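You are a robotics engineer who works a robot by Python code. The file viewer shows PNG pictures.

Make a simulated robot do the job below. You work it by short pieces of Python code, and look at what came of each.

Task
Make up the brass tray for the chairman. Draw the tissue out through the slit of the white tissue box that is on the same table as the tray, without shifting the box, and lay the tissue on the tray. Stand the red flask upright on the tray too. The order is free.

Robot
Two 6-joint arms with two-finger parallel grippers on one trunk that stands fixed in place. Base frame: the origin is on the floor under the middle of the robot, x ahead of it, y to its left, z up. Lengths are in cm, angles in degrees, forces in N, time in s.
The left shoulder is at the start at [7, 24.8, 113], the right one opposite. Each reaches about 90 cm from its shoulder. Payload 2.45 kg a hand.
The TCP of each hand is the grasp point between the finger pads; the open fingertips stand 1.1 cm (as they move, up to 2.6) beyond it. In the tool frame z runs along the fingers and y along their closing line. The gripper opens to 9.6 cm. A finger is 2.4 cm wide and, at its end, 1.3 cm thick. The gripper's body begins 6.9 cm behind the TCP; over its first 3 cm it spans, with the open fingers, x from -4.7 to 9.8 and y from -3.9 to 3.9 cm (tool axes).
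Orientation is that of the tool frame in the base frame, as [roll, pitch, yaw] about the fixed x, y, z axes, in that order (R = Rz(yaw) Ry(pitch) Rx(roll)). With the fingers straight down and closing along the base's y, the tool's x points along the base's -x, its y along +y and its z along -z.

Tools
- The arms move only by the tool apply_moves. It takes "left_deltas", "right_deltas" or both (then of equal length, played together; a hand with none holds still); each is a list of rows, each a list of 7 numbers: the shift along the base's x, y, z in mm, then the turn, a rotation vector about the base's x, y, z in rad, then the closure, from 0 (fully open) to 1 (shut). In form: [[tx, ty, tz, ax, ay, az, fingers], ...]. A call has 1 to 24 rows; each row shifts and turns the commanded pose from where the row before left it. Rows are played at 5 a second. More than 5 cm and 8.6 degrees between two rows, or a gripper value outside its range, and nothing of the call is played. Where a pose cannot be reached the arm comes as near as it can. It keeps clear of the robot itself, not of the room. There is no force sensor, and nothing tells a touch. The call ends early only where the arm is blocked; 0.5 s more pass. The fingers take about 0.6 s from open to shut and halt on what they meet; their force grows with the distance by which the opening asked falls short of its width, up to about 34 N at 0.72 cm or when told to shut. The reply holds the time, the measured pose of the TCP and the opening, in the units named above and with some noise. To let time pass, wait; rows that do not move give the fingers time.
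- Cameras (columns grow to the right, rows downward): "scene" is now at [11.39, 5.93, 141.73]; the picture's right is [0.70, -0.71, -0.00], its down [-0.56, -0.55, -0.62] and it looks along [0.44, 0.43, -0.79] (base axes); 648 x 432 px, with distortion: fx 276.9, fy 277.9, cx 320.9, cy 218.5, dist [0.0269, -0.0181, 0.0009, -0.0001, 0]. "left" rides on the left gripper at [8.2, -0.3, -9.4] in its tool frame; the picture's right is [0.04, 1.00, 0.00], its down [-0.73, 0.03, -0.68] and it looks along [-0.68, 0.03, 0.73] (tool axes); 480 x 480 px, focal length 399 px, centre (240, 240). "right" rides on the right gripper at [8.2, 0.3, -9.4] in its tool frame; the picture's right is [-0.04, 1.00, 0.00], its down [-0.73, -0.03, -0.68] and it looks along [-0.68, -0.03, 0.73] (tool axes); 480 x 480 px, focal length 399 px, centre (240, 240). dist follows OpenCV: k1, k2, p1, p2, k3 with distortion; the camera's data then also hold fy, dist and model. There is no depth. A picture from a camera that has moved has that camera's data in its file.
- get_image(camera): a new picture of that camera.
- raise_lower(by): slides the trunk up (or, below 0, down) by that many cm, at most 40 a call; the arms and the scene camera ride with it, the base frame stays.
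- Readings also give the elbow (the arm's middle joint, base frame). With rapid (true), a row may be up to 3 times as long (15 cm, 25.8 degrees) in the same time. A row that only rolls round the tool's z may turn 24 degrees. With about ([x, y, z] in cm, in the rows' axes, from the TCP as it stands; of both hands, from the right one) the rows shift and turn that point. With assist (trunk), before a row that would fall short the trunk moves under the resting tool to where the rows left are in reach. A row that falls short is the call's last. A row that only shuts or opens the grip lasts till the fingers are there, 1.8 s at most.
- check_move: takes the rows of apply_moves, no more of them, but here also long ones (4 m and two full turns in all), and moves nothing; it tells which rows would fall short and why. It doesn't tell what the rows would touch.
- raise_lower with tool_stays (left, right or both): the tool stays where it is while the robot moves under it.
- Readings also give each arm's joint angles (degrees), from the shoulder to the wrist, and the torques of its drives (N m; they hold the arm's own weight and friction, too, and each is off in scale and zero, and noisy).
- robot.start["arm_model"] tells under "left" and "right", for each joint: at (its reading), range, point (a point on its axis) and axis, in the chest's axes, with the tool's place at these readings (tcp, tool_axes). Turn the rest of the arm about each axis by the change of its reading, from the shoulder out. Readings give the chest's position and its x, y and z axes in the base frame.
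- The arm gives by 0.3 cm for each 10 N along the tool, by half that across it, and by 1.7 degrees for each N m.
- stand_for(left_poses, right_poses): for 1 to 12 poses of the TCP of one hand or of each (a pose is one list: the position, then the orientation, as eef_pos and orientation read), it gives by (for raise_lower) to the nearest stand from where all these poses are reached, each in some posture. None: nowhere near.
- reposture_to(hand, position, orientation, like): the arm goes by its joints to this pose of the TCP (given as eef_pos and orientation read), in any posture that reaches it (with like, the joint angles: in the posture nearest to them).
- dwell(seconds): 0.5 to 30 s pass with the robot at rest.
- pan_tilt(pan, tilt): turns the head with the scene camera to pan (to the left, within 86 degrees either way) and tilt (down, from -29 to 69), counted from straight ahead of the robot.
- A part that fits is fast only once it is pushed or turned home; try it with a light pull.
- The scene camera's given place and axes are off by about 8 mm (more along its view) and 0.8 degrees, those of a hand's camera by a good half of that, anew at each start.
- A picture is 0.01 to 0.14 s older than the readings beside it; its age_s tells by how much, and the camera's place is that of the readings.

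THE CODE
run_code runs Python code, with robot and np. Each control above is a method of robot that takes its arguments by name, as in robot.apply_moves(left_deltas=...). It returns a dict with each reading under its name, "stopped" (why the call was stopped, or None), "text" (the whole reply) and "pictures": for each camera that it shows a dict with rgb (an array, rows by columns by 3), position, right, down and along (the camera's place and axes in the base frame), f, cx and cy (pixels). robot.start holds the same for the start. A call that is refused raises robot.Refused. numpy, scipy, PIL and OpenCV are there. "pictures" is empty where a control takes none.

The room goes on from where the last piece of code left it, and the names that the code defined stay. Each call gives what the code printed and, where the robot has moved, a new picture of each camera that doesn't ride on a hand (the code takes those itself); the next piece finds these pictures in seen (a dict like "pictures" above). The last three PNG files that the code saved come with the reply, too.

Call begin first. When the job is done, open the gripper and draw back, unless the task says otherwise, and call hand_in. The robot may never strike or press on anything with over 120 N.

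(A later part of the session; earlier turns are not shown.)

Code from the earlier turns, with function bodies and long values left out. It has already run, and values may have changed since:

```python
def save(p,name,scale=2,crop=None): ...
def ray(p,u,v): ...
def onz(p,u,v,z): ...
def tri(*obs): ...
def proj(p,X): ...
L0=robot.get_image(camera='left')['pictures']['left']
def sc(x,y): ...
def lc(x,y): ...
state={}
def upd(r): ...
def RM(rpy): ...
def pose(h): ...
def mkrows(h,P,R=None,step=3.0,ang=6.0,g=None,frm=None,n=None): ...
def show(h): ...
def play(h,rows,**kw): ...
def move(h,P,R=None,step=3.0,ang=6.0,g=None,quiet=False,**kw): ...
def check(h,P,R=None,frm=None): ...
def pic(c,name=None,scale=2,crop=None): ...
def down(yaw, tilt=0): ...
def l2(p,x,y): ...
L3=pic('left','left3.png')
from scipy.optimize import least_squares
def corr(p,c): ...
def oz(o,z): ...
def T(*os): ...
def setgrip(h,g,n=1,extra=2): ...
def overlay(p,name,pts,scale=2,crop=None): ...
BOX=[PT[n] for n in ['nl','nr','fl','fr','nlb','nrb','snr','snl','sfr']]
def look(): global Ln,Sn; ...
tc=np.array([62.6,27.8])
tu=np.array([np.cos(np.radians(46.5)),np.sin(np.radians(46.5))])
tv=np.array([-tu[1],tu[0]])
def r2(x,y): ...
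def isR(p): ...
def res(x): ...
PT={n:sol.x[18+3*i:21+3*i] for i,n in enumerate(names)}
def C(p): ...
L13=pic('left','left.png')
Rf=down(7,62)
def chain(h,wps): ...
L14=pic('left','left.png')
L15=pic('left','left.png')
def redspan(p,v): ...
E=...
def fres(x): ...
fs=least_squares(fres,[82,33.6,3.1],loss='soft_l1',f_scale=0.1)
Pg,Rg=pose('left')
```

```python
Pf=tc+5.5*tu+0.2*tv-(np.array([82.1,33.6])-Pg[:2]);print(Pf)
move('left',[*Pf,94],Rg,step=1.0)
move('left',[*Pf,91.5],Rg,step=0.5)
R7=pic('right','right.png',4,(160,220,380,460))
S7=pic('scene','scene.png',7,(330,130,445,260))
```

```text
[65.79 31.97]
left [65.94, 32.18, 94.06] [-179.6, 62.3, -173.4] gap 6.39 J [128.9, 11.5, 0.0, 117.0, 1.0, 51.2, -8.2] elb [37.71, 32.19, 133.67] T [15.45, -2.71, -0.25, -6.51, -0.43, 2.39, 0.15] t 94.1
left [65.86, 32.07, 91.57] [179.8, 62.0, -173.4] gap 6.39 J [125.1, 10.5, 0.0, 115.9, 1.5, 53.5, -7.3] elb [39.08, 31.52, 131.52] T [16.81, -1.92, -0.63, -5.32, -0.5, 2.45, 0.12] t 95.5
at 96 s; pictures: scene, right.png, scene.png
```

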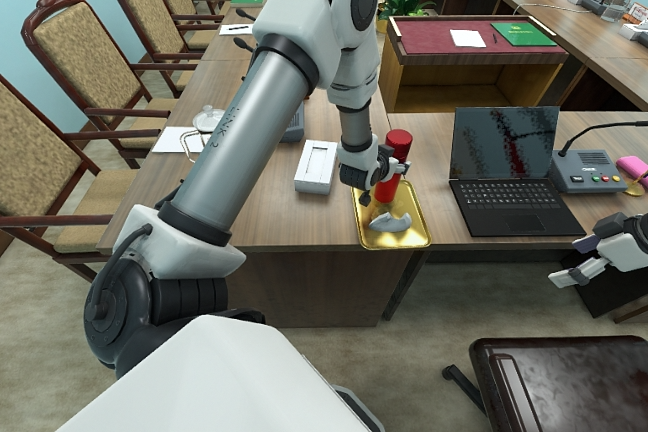

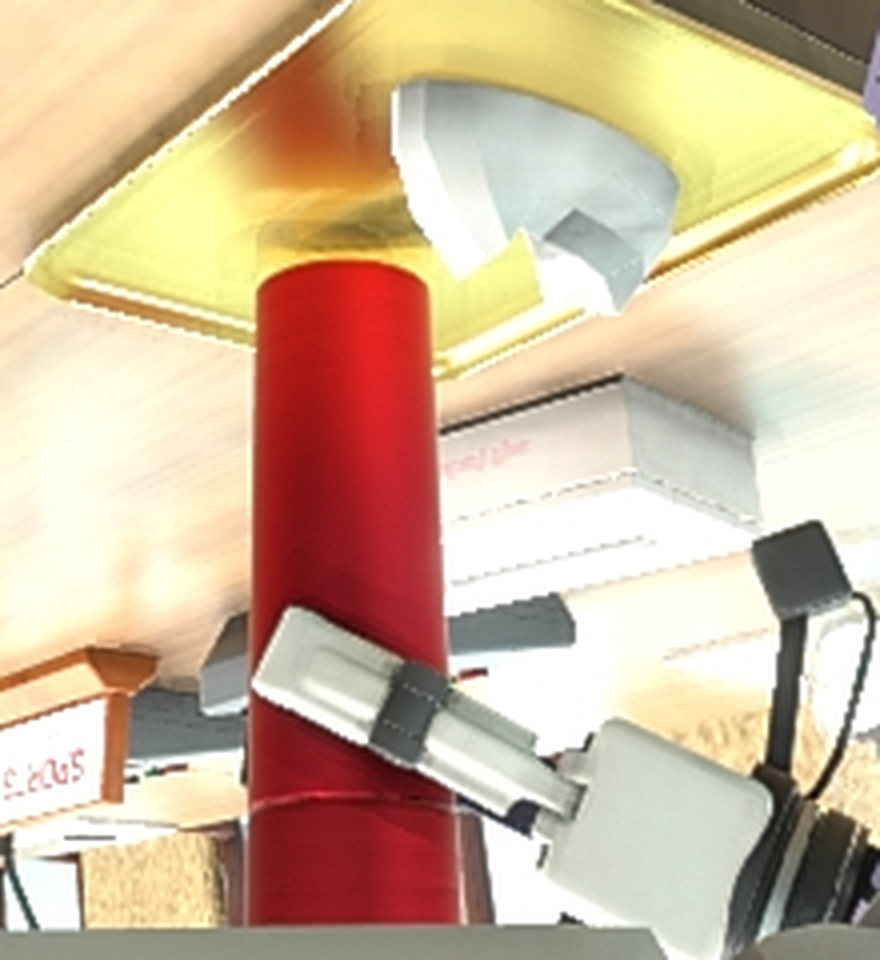

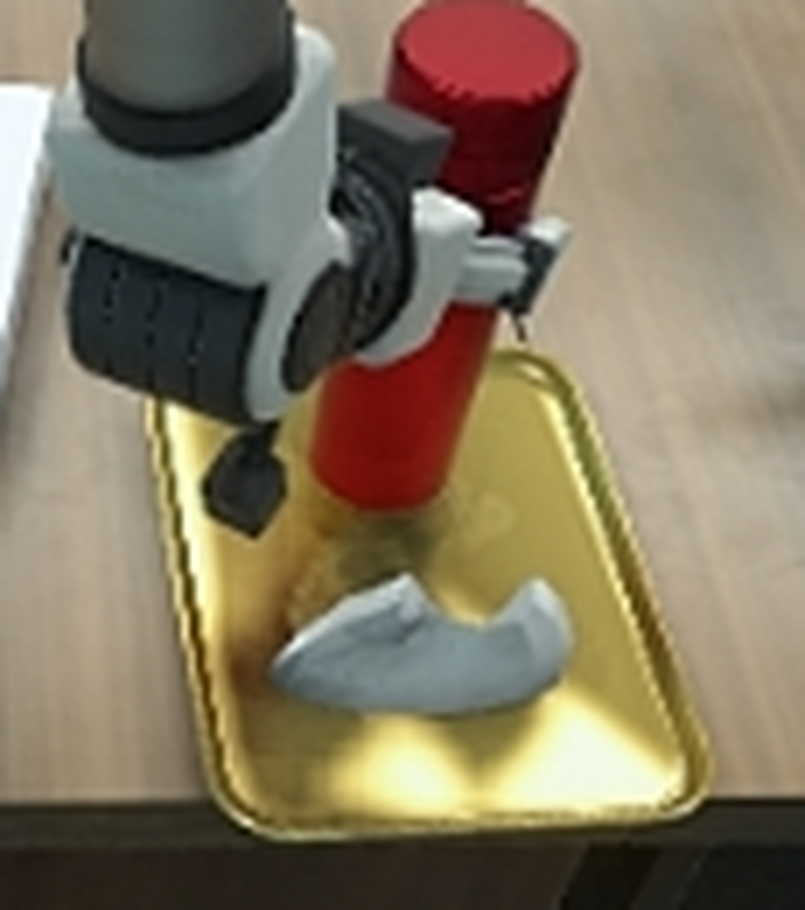

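```python
play('left',[[0,0,-2.5,0,0,0,1]]*3);show('left')
for i in range(6):
    play('left',[[0,0,-1,0,0,0,1]]*2);show('left')
    if state['left_joint torques'][5]<1.7: break
R7=pic('right','right.png',4,(160,220,380,460))
L19=pic('left','left.png',1)
```

```text
left [65.81, 31.94, 90.81] [179.8, 61.9, -173.5] gap 6.39 J [123.8, 10.4, 0.0, 115.5, 1.3, 54.2, -6.9] elb [39.29, 31.94, 130.91] T [16.13, -2.14, -0.53, -5.58, -0.39, 2.46, 0.09] t 96.4
left [65.75, 31.92, 90.62] [179.8, 61.9, -173.5] gap 6.39 J [123.6, 10.3, 0.0, 115.3, 1.3, 54.4, -6.8] elb [39.32, 31.53, 131.09] T [16.39, -2.03, -0.41, -5.75, -0.43, 2.59, 0.1] t 97.0
left [65.71, 31.9, 90.43] [179.8, 62.0, -173.5] gap 6.39 J [123.3, 10.2, 0.0, 115.2, 1.3, 54.6, -6.7] elb [39.49, 31.63, 130.83] T [16.37, -1.46, -0.45, -4.83, -0.36, 2.53, 0.04] t 97.7
left [65.7, 31.96, 90.3] [179.7, 62.1, -173.5] gap 6.39 J [123.1, 10.4, 0.0, 115.2, 1.1, 54.9, -6.7] elb [39.8, 31.55, 130.73] T [14.6, -2.08, -0.41, -3.85, -0.22, 1.88, 0.07] t 98.3
left [65.7, 31.92, 90.3] [179.6, 62.1, -173.7] gap 6.39 J [123.1, 10.3, 0.0, 115.1, 1.2, 54.8, -6.8] elb [39.73, 31.41, 130.76] T [12.14, -2.38, -0.4, -2.7, -0.57, 0.6, 0.32] t 98.8
at 99 s; pictures: scene, right.png, left.png
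```

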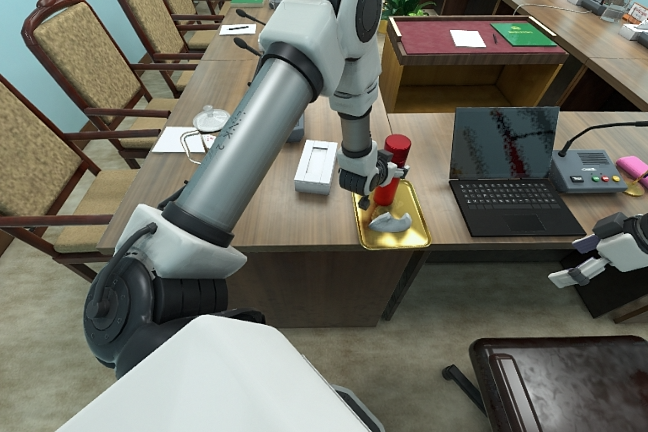

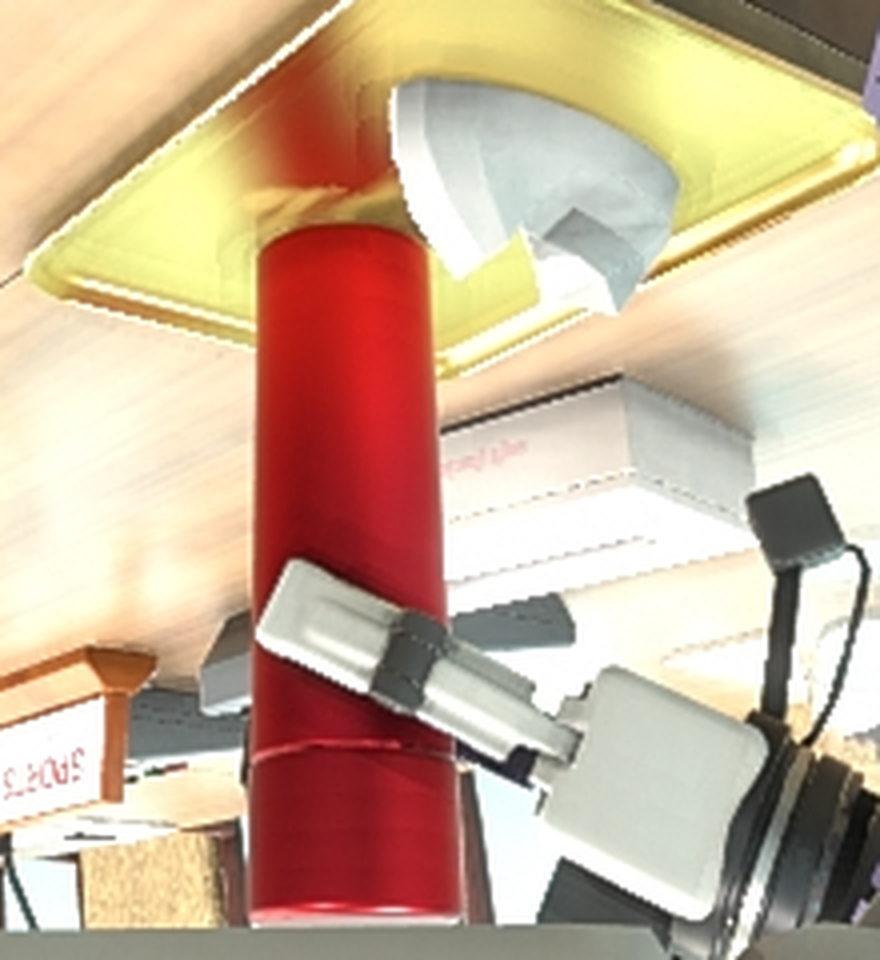

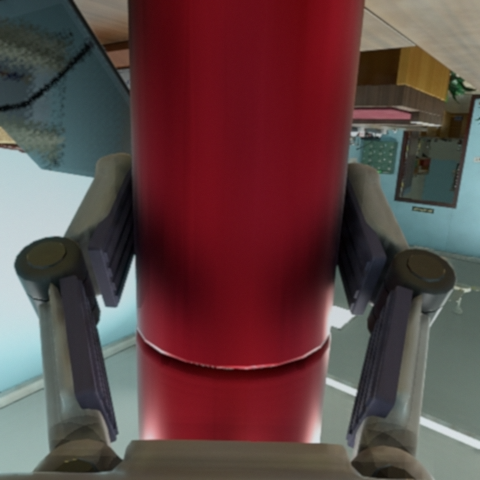

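```python
play('left',[[0,0,0.7,0,0,0,1]]);show('left')
setgrip('left',0.42,n=1,extra=0)
setgrip('left',0.25,n=6,extra=0)
setgrip('left',0.0,n=4,extra=1)
L20=pic('left','left_a.png',1)
P,R=pose('left');zt=R.as_matrix()[:,2]
move('left',P-10*zt,R,step=0.8)
R8=pic('right','right.png',4,(160,220,380,470))
L21=pic('left','left.png',1)
```

```text
left [65.7, 31.92, 90.3] [179.6, 62.1, -173.7] gap 6.39 J [123.0, 10.3, 0.0, 115.1, 1.2, 54.8, -6.8] elb [39.73, 31.41, 130.76] T [12.83, -1.93, -0.27, -1.59, -0.57, 0.47, 0.16] t 99.1
left [65.7, 31.92, 90.3] [179.5, 62.1, -173.8] gap 6.39 J [123.0, 10.3, 0.0, 115.1, 1.2, 54.8, -6.8] elb [39.72, 31.29, 130.56] T [12.83, -2.3, -0.43, -2.31, -0.58, 0.56, 0.11] t 99.5
left [65.77, 31.92, 90.13] [179.9, 62.0, -173.4] gap 7.22 J [122.7, 10.3, 0.0, 114.9, 1.1, 54.9, -6.5] elb [39.75, 31.36, 130.26] T [13.66, -1.68, -0.38, -3.93, -0.16, 1.27, 0.21] t 102.0
left [65.79, 31.89, 90.1] [179.7, 62.0, -173.5] gap 9.58 J [122.6, 10.2, 0.0, 114.8, 1.1, 54.9, -6.5] elb [39.75, 31.36, 130.26] T [13.55, -1.88, -0.51, -3.93, -0.14, 1.35, 0.17] t 104.0
left [57.08, 30.78, 94.61] [179.7, 62.1, -173.5] gap 9.58 J [132.4, 12.1, 0.0, 134.3, 2.0, 64.8, -9.3] elb [36.15, 32.77, 135.49] T [11.17, -1.97, -0.54, -2.1, -0.18, 1.38, 0.18] t 107.0
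at 107 s; pictures: scene, left_a.png, right.png, left.png
```

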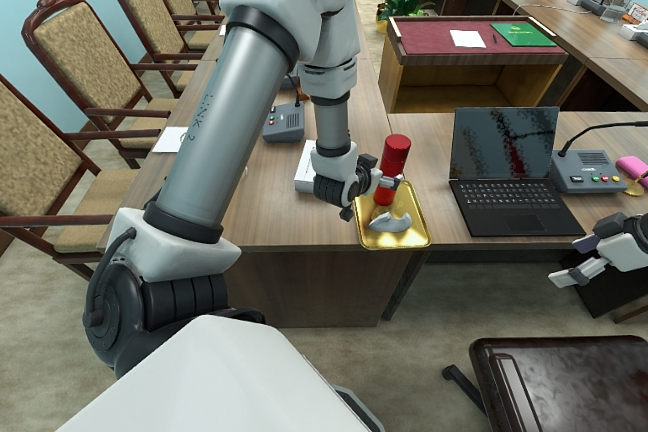

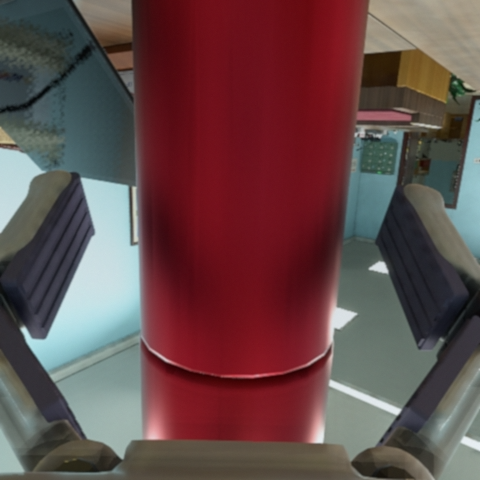

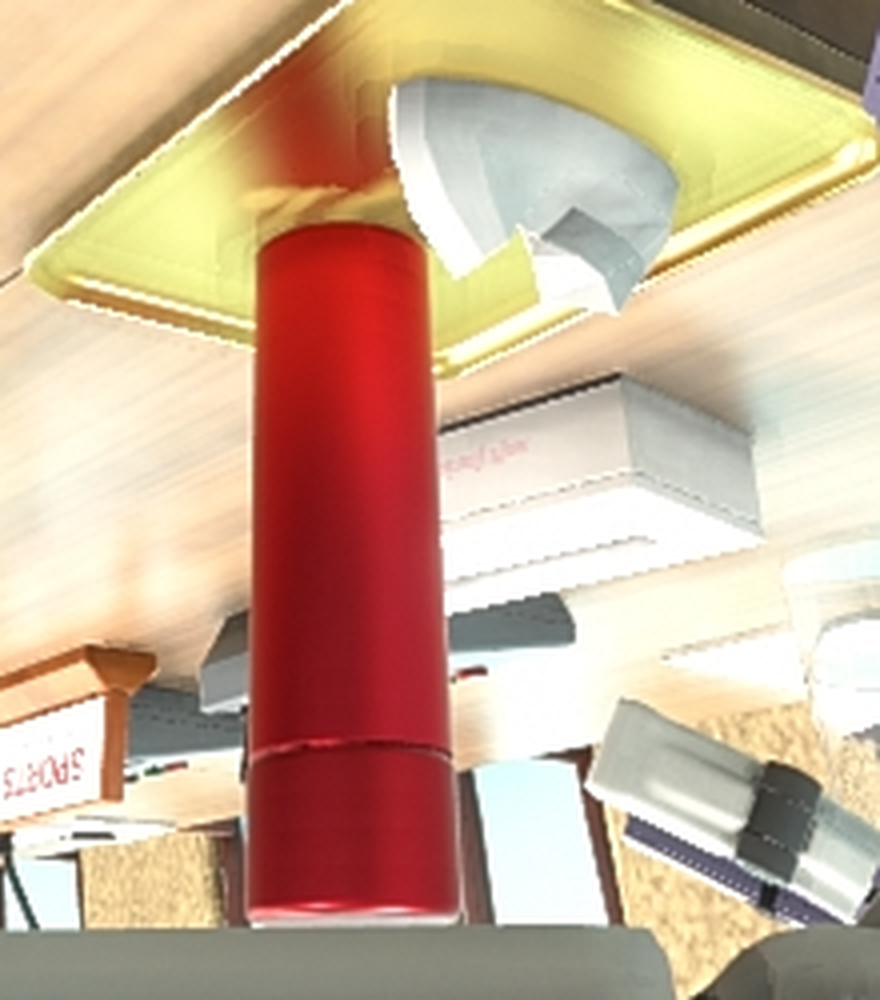

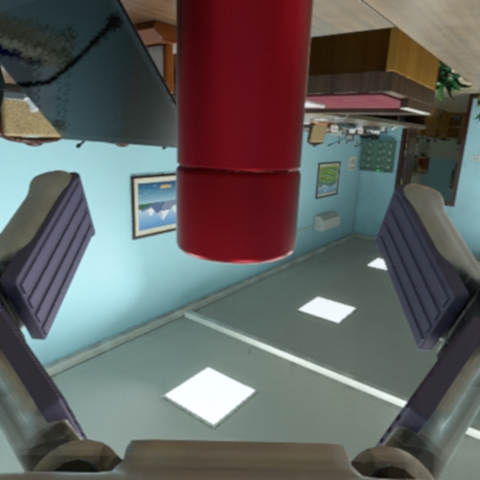

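```python
move('left',[56.5,30.6,108],None,step=1.5)
move('left',[56,24.8,110],down(0,55),step=1.5,ang=4)
move('left',[50,24.8,109],down(0,0),step=1.5,ang=5)
check('left',[45.04,48.5,109.44],down(0,0))
move('left',[46,48,109],down(0,0),step=2)
upd(robot.dwell(seconds=2))
Lf=pic('left');overlay(Lf,'left.png',BOX)
Sf=pic('scene');overlay(Sf,'scene.png',BOX,4,(250,80,480,270))
for n,o in [('nl',0),('nr',0),('fl',0),('fr',0)]: print(n,(proj(C(Lf),PT[n])+.5)*2)
```

```text
left [56.53, 30.63, 108.27] [179.7, 62.1, -173.6] gap 9.58 J [157.5, 12.0, 0.0, 136.8, 10.3, 43.1, -16.6] elb [24.02, 32.46, 145.59] T [8.77, -2.58, -0.21, -5.91, -0.48, 1.34, 0.18] t 109.3
left [55.92, 24.82, 109.95] [-179.6, 54.9, -179.7] gap 9.58 J [162.5, -0.2, 0.0, 134.5, -0.3, 27.1, 0.6] elb [21.18, 24.63, 147.74] T [8.74, -0.55, -0.17, -6.24, -0.18, 1.29, 0.11] t 111.1
left [50.15, 24.76, 108.87] [179.9, 0.4, 179.9] gap 9.58 J [159.0, -0.2, 0.0, 108.0, 0.1, -50.4, -0.1] elb [23.39, 24.83, 147.25] T [9.44, 0.15, -0.4, -7.83, -0.08, 0.19, 0.15] t 113.9
every row is in reach
left [45.9, 48.09, 108.85] [-179.9, -0.1, 179.8] gap 9.58 J [167.9, 43.3, 0.0, 102.9, -46.0, -68.6, 9.3] elb [16.15, 50.38, 138.99] T [7.3, -9.22, -0.64, -5.46, -0.18, 0.16, 0.18] t 116.8
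nl [623.53 105.95]
nr [422.14 230.38]
fl [771.77 409.48]
fr [603.62 482.34]
at 119 s; pictures: scene, left.png, scene.png
```

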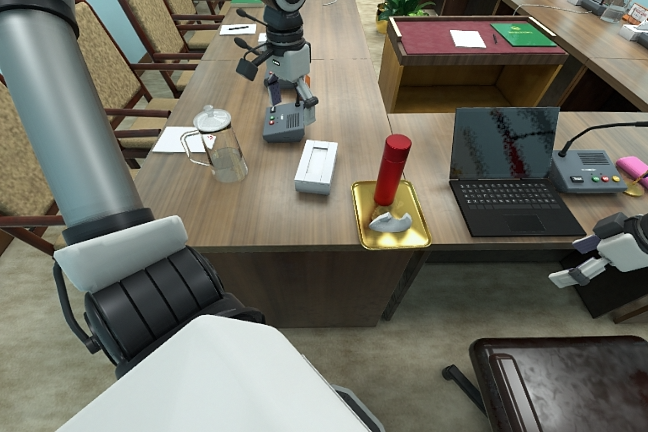

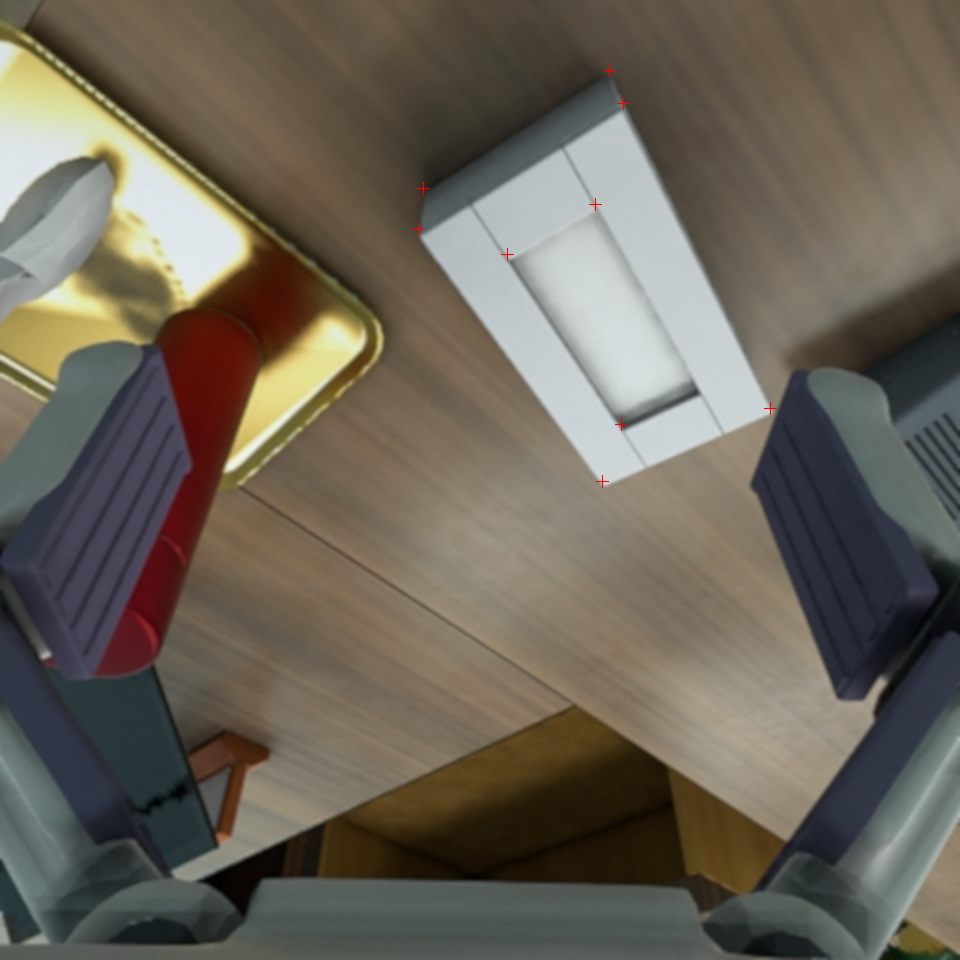

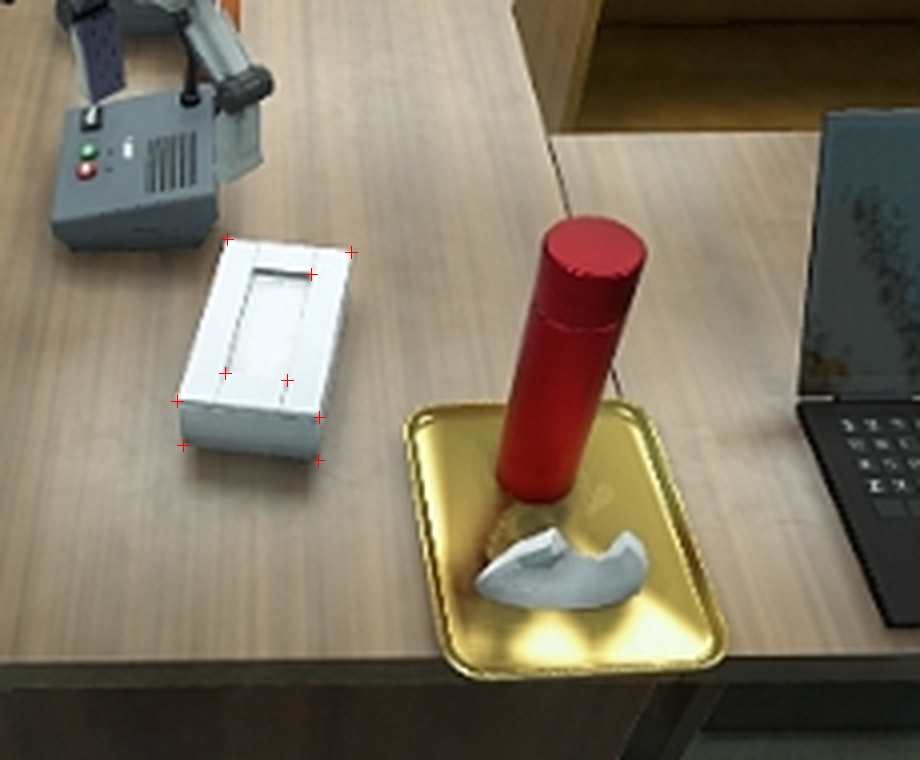

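Request:
hand_in()

```text
Handed in.
```

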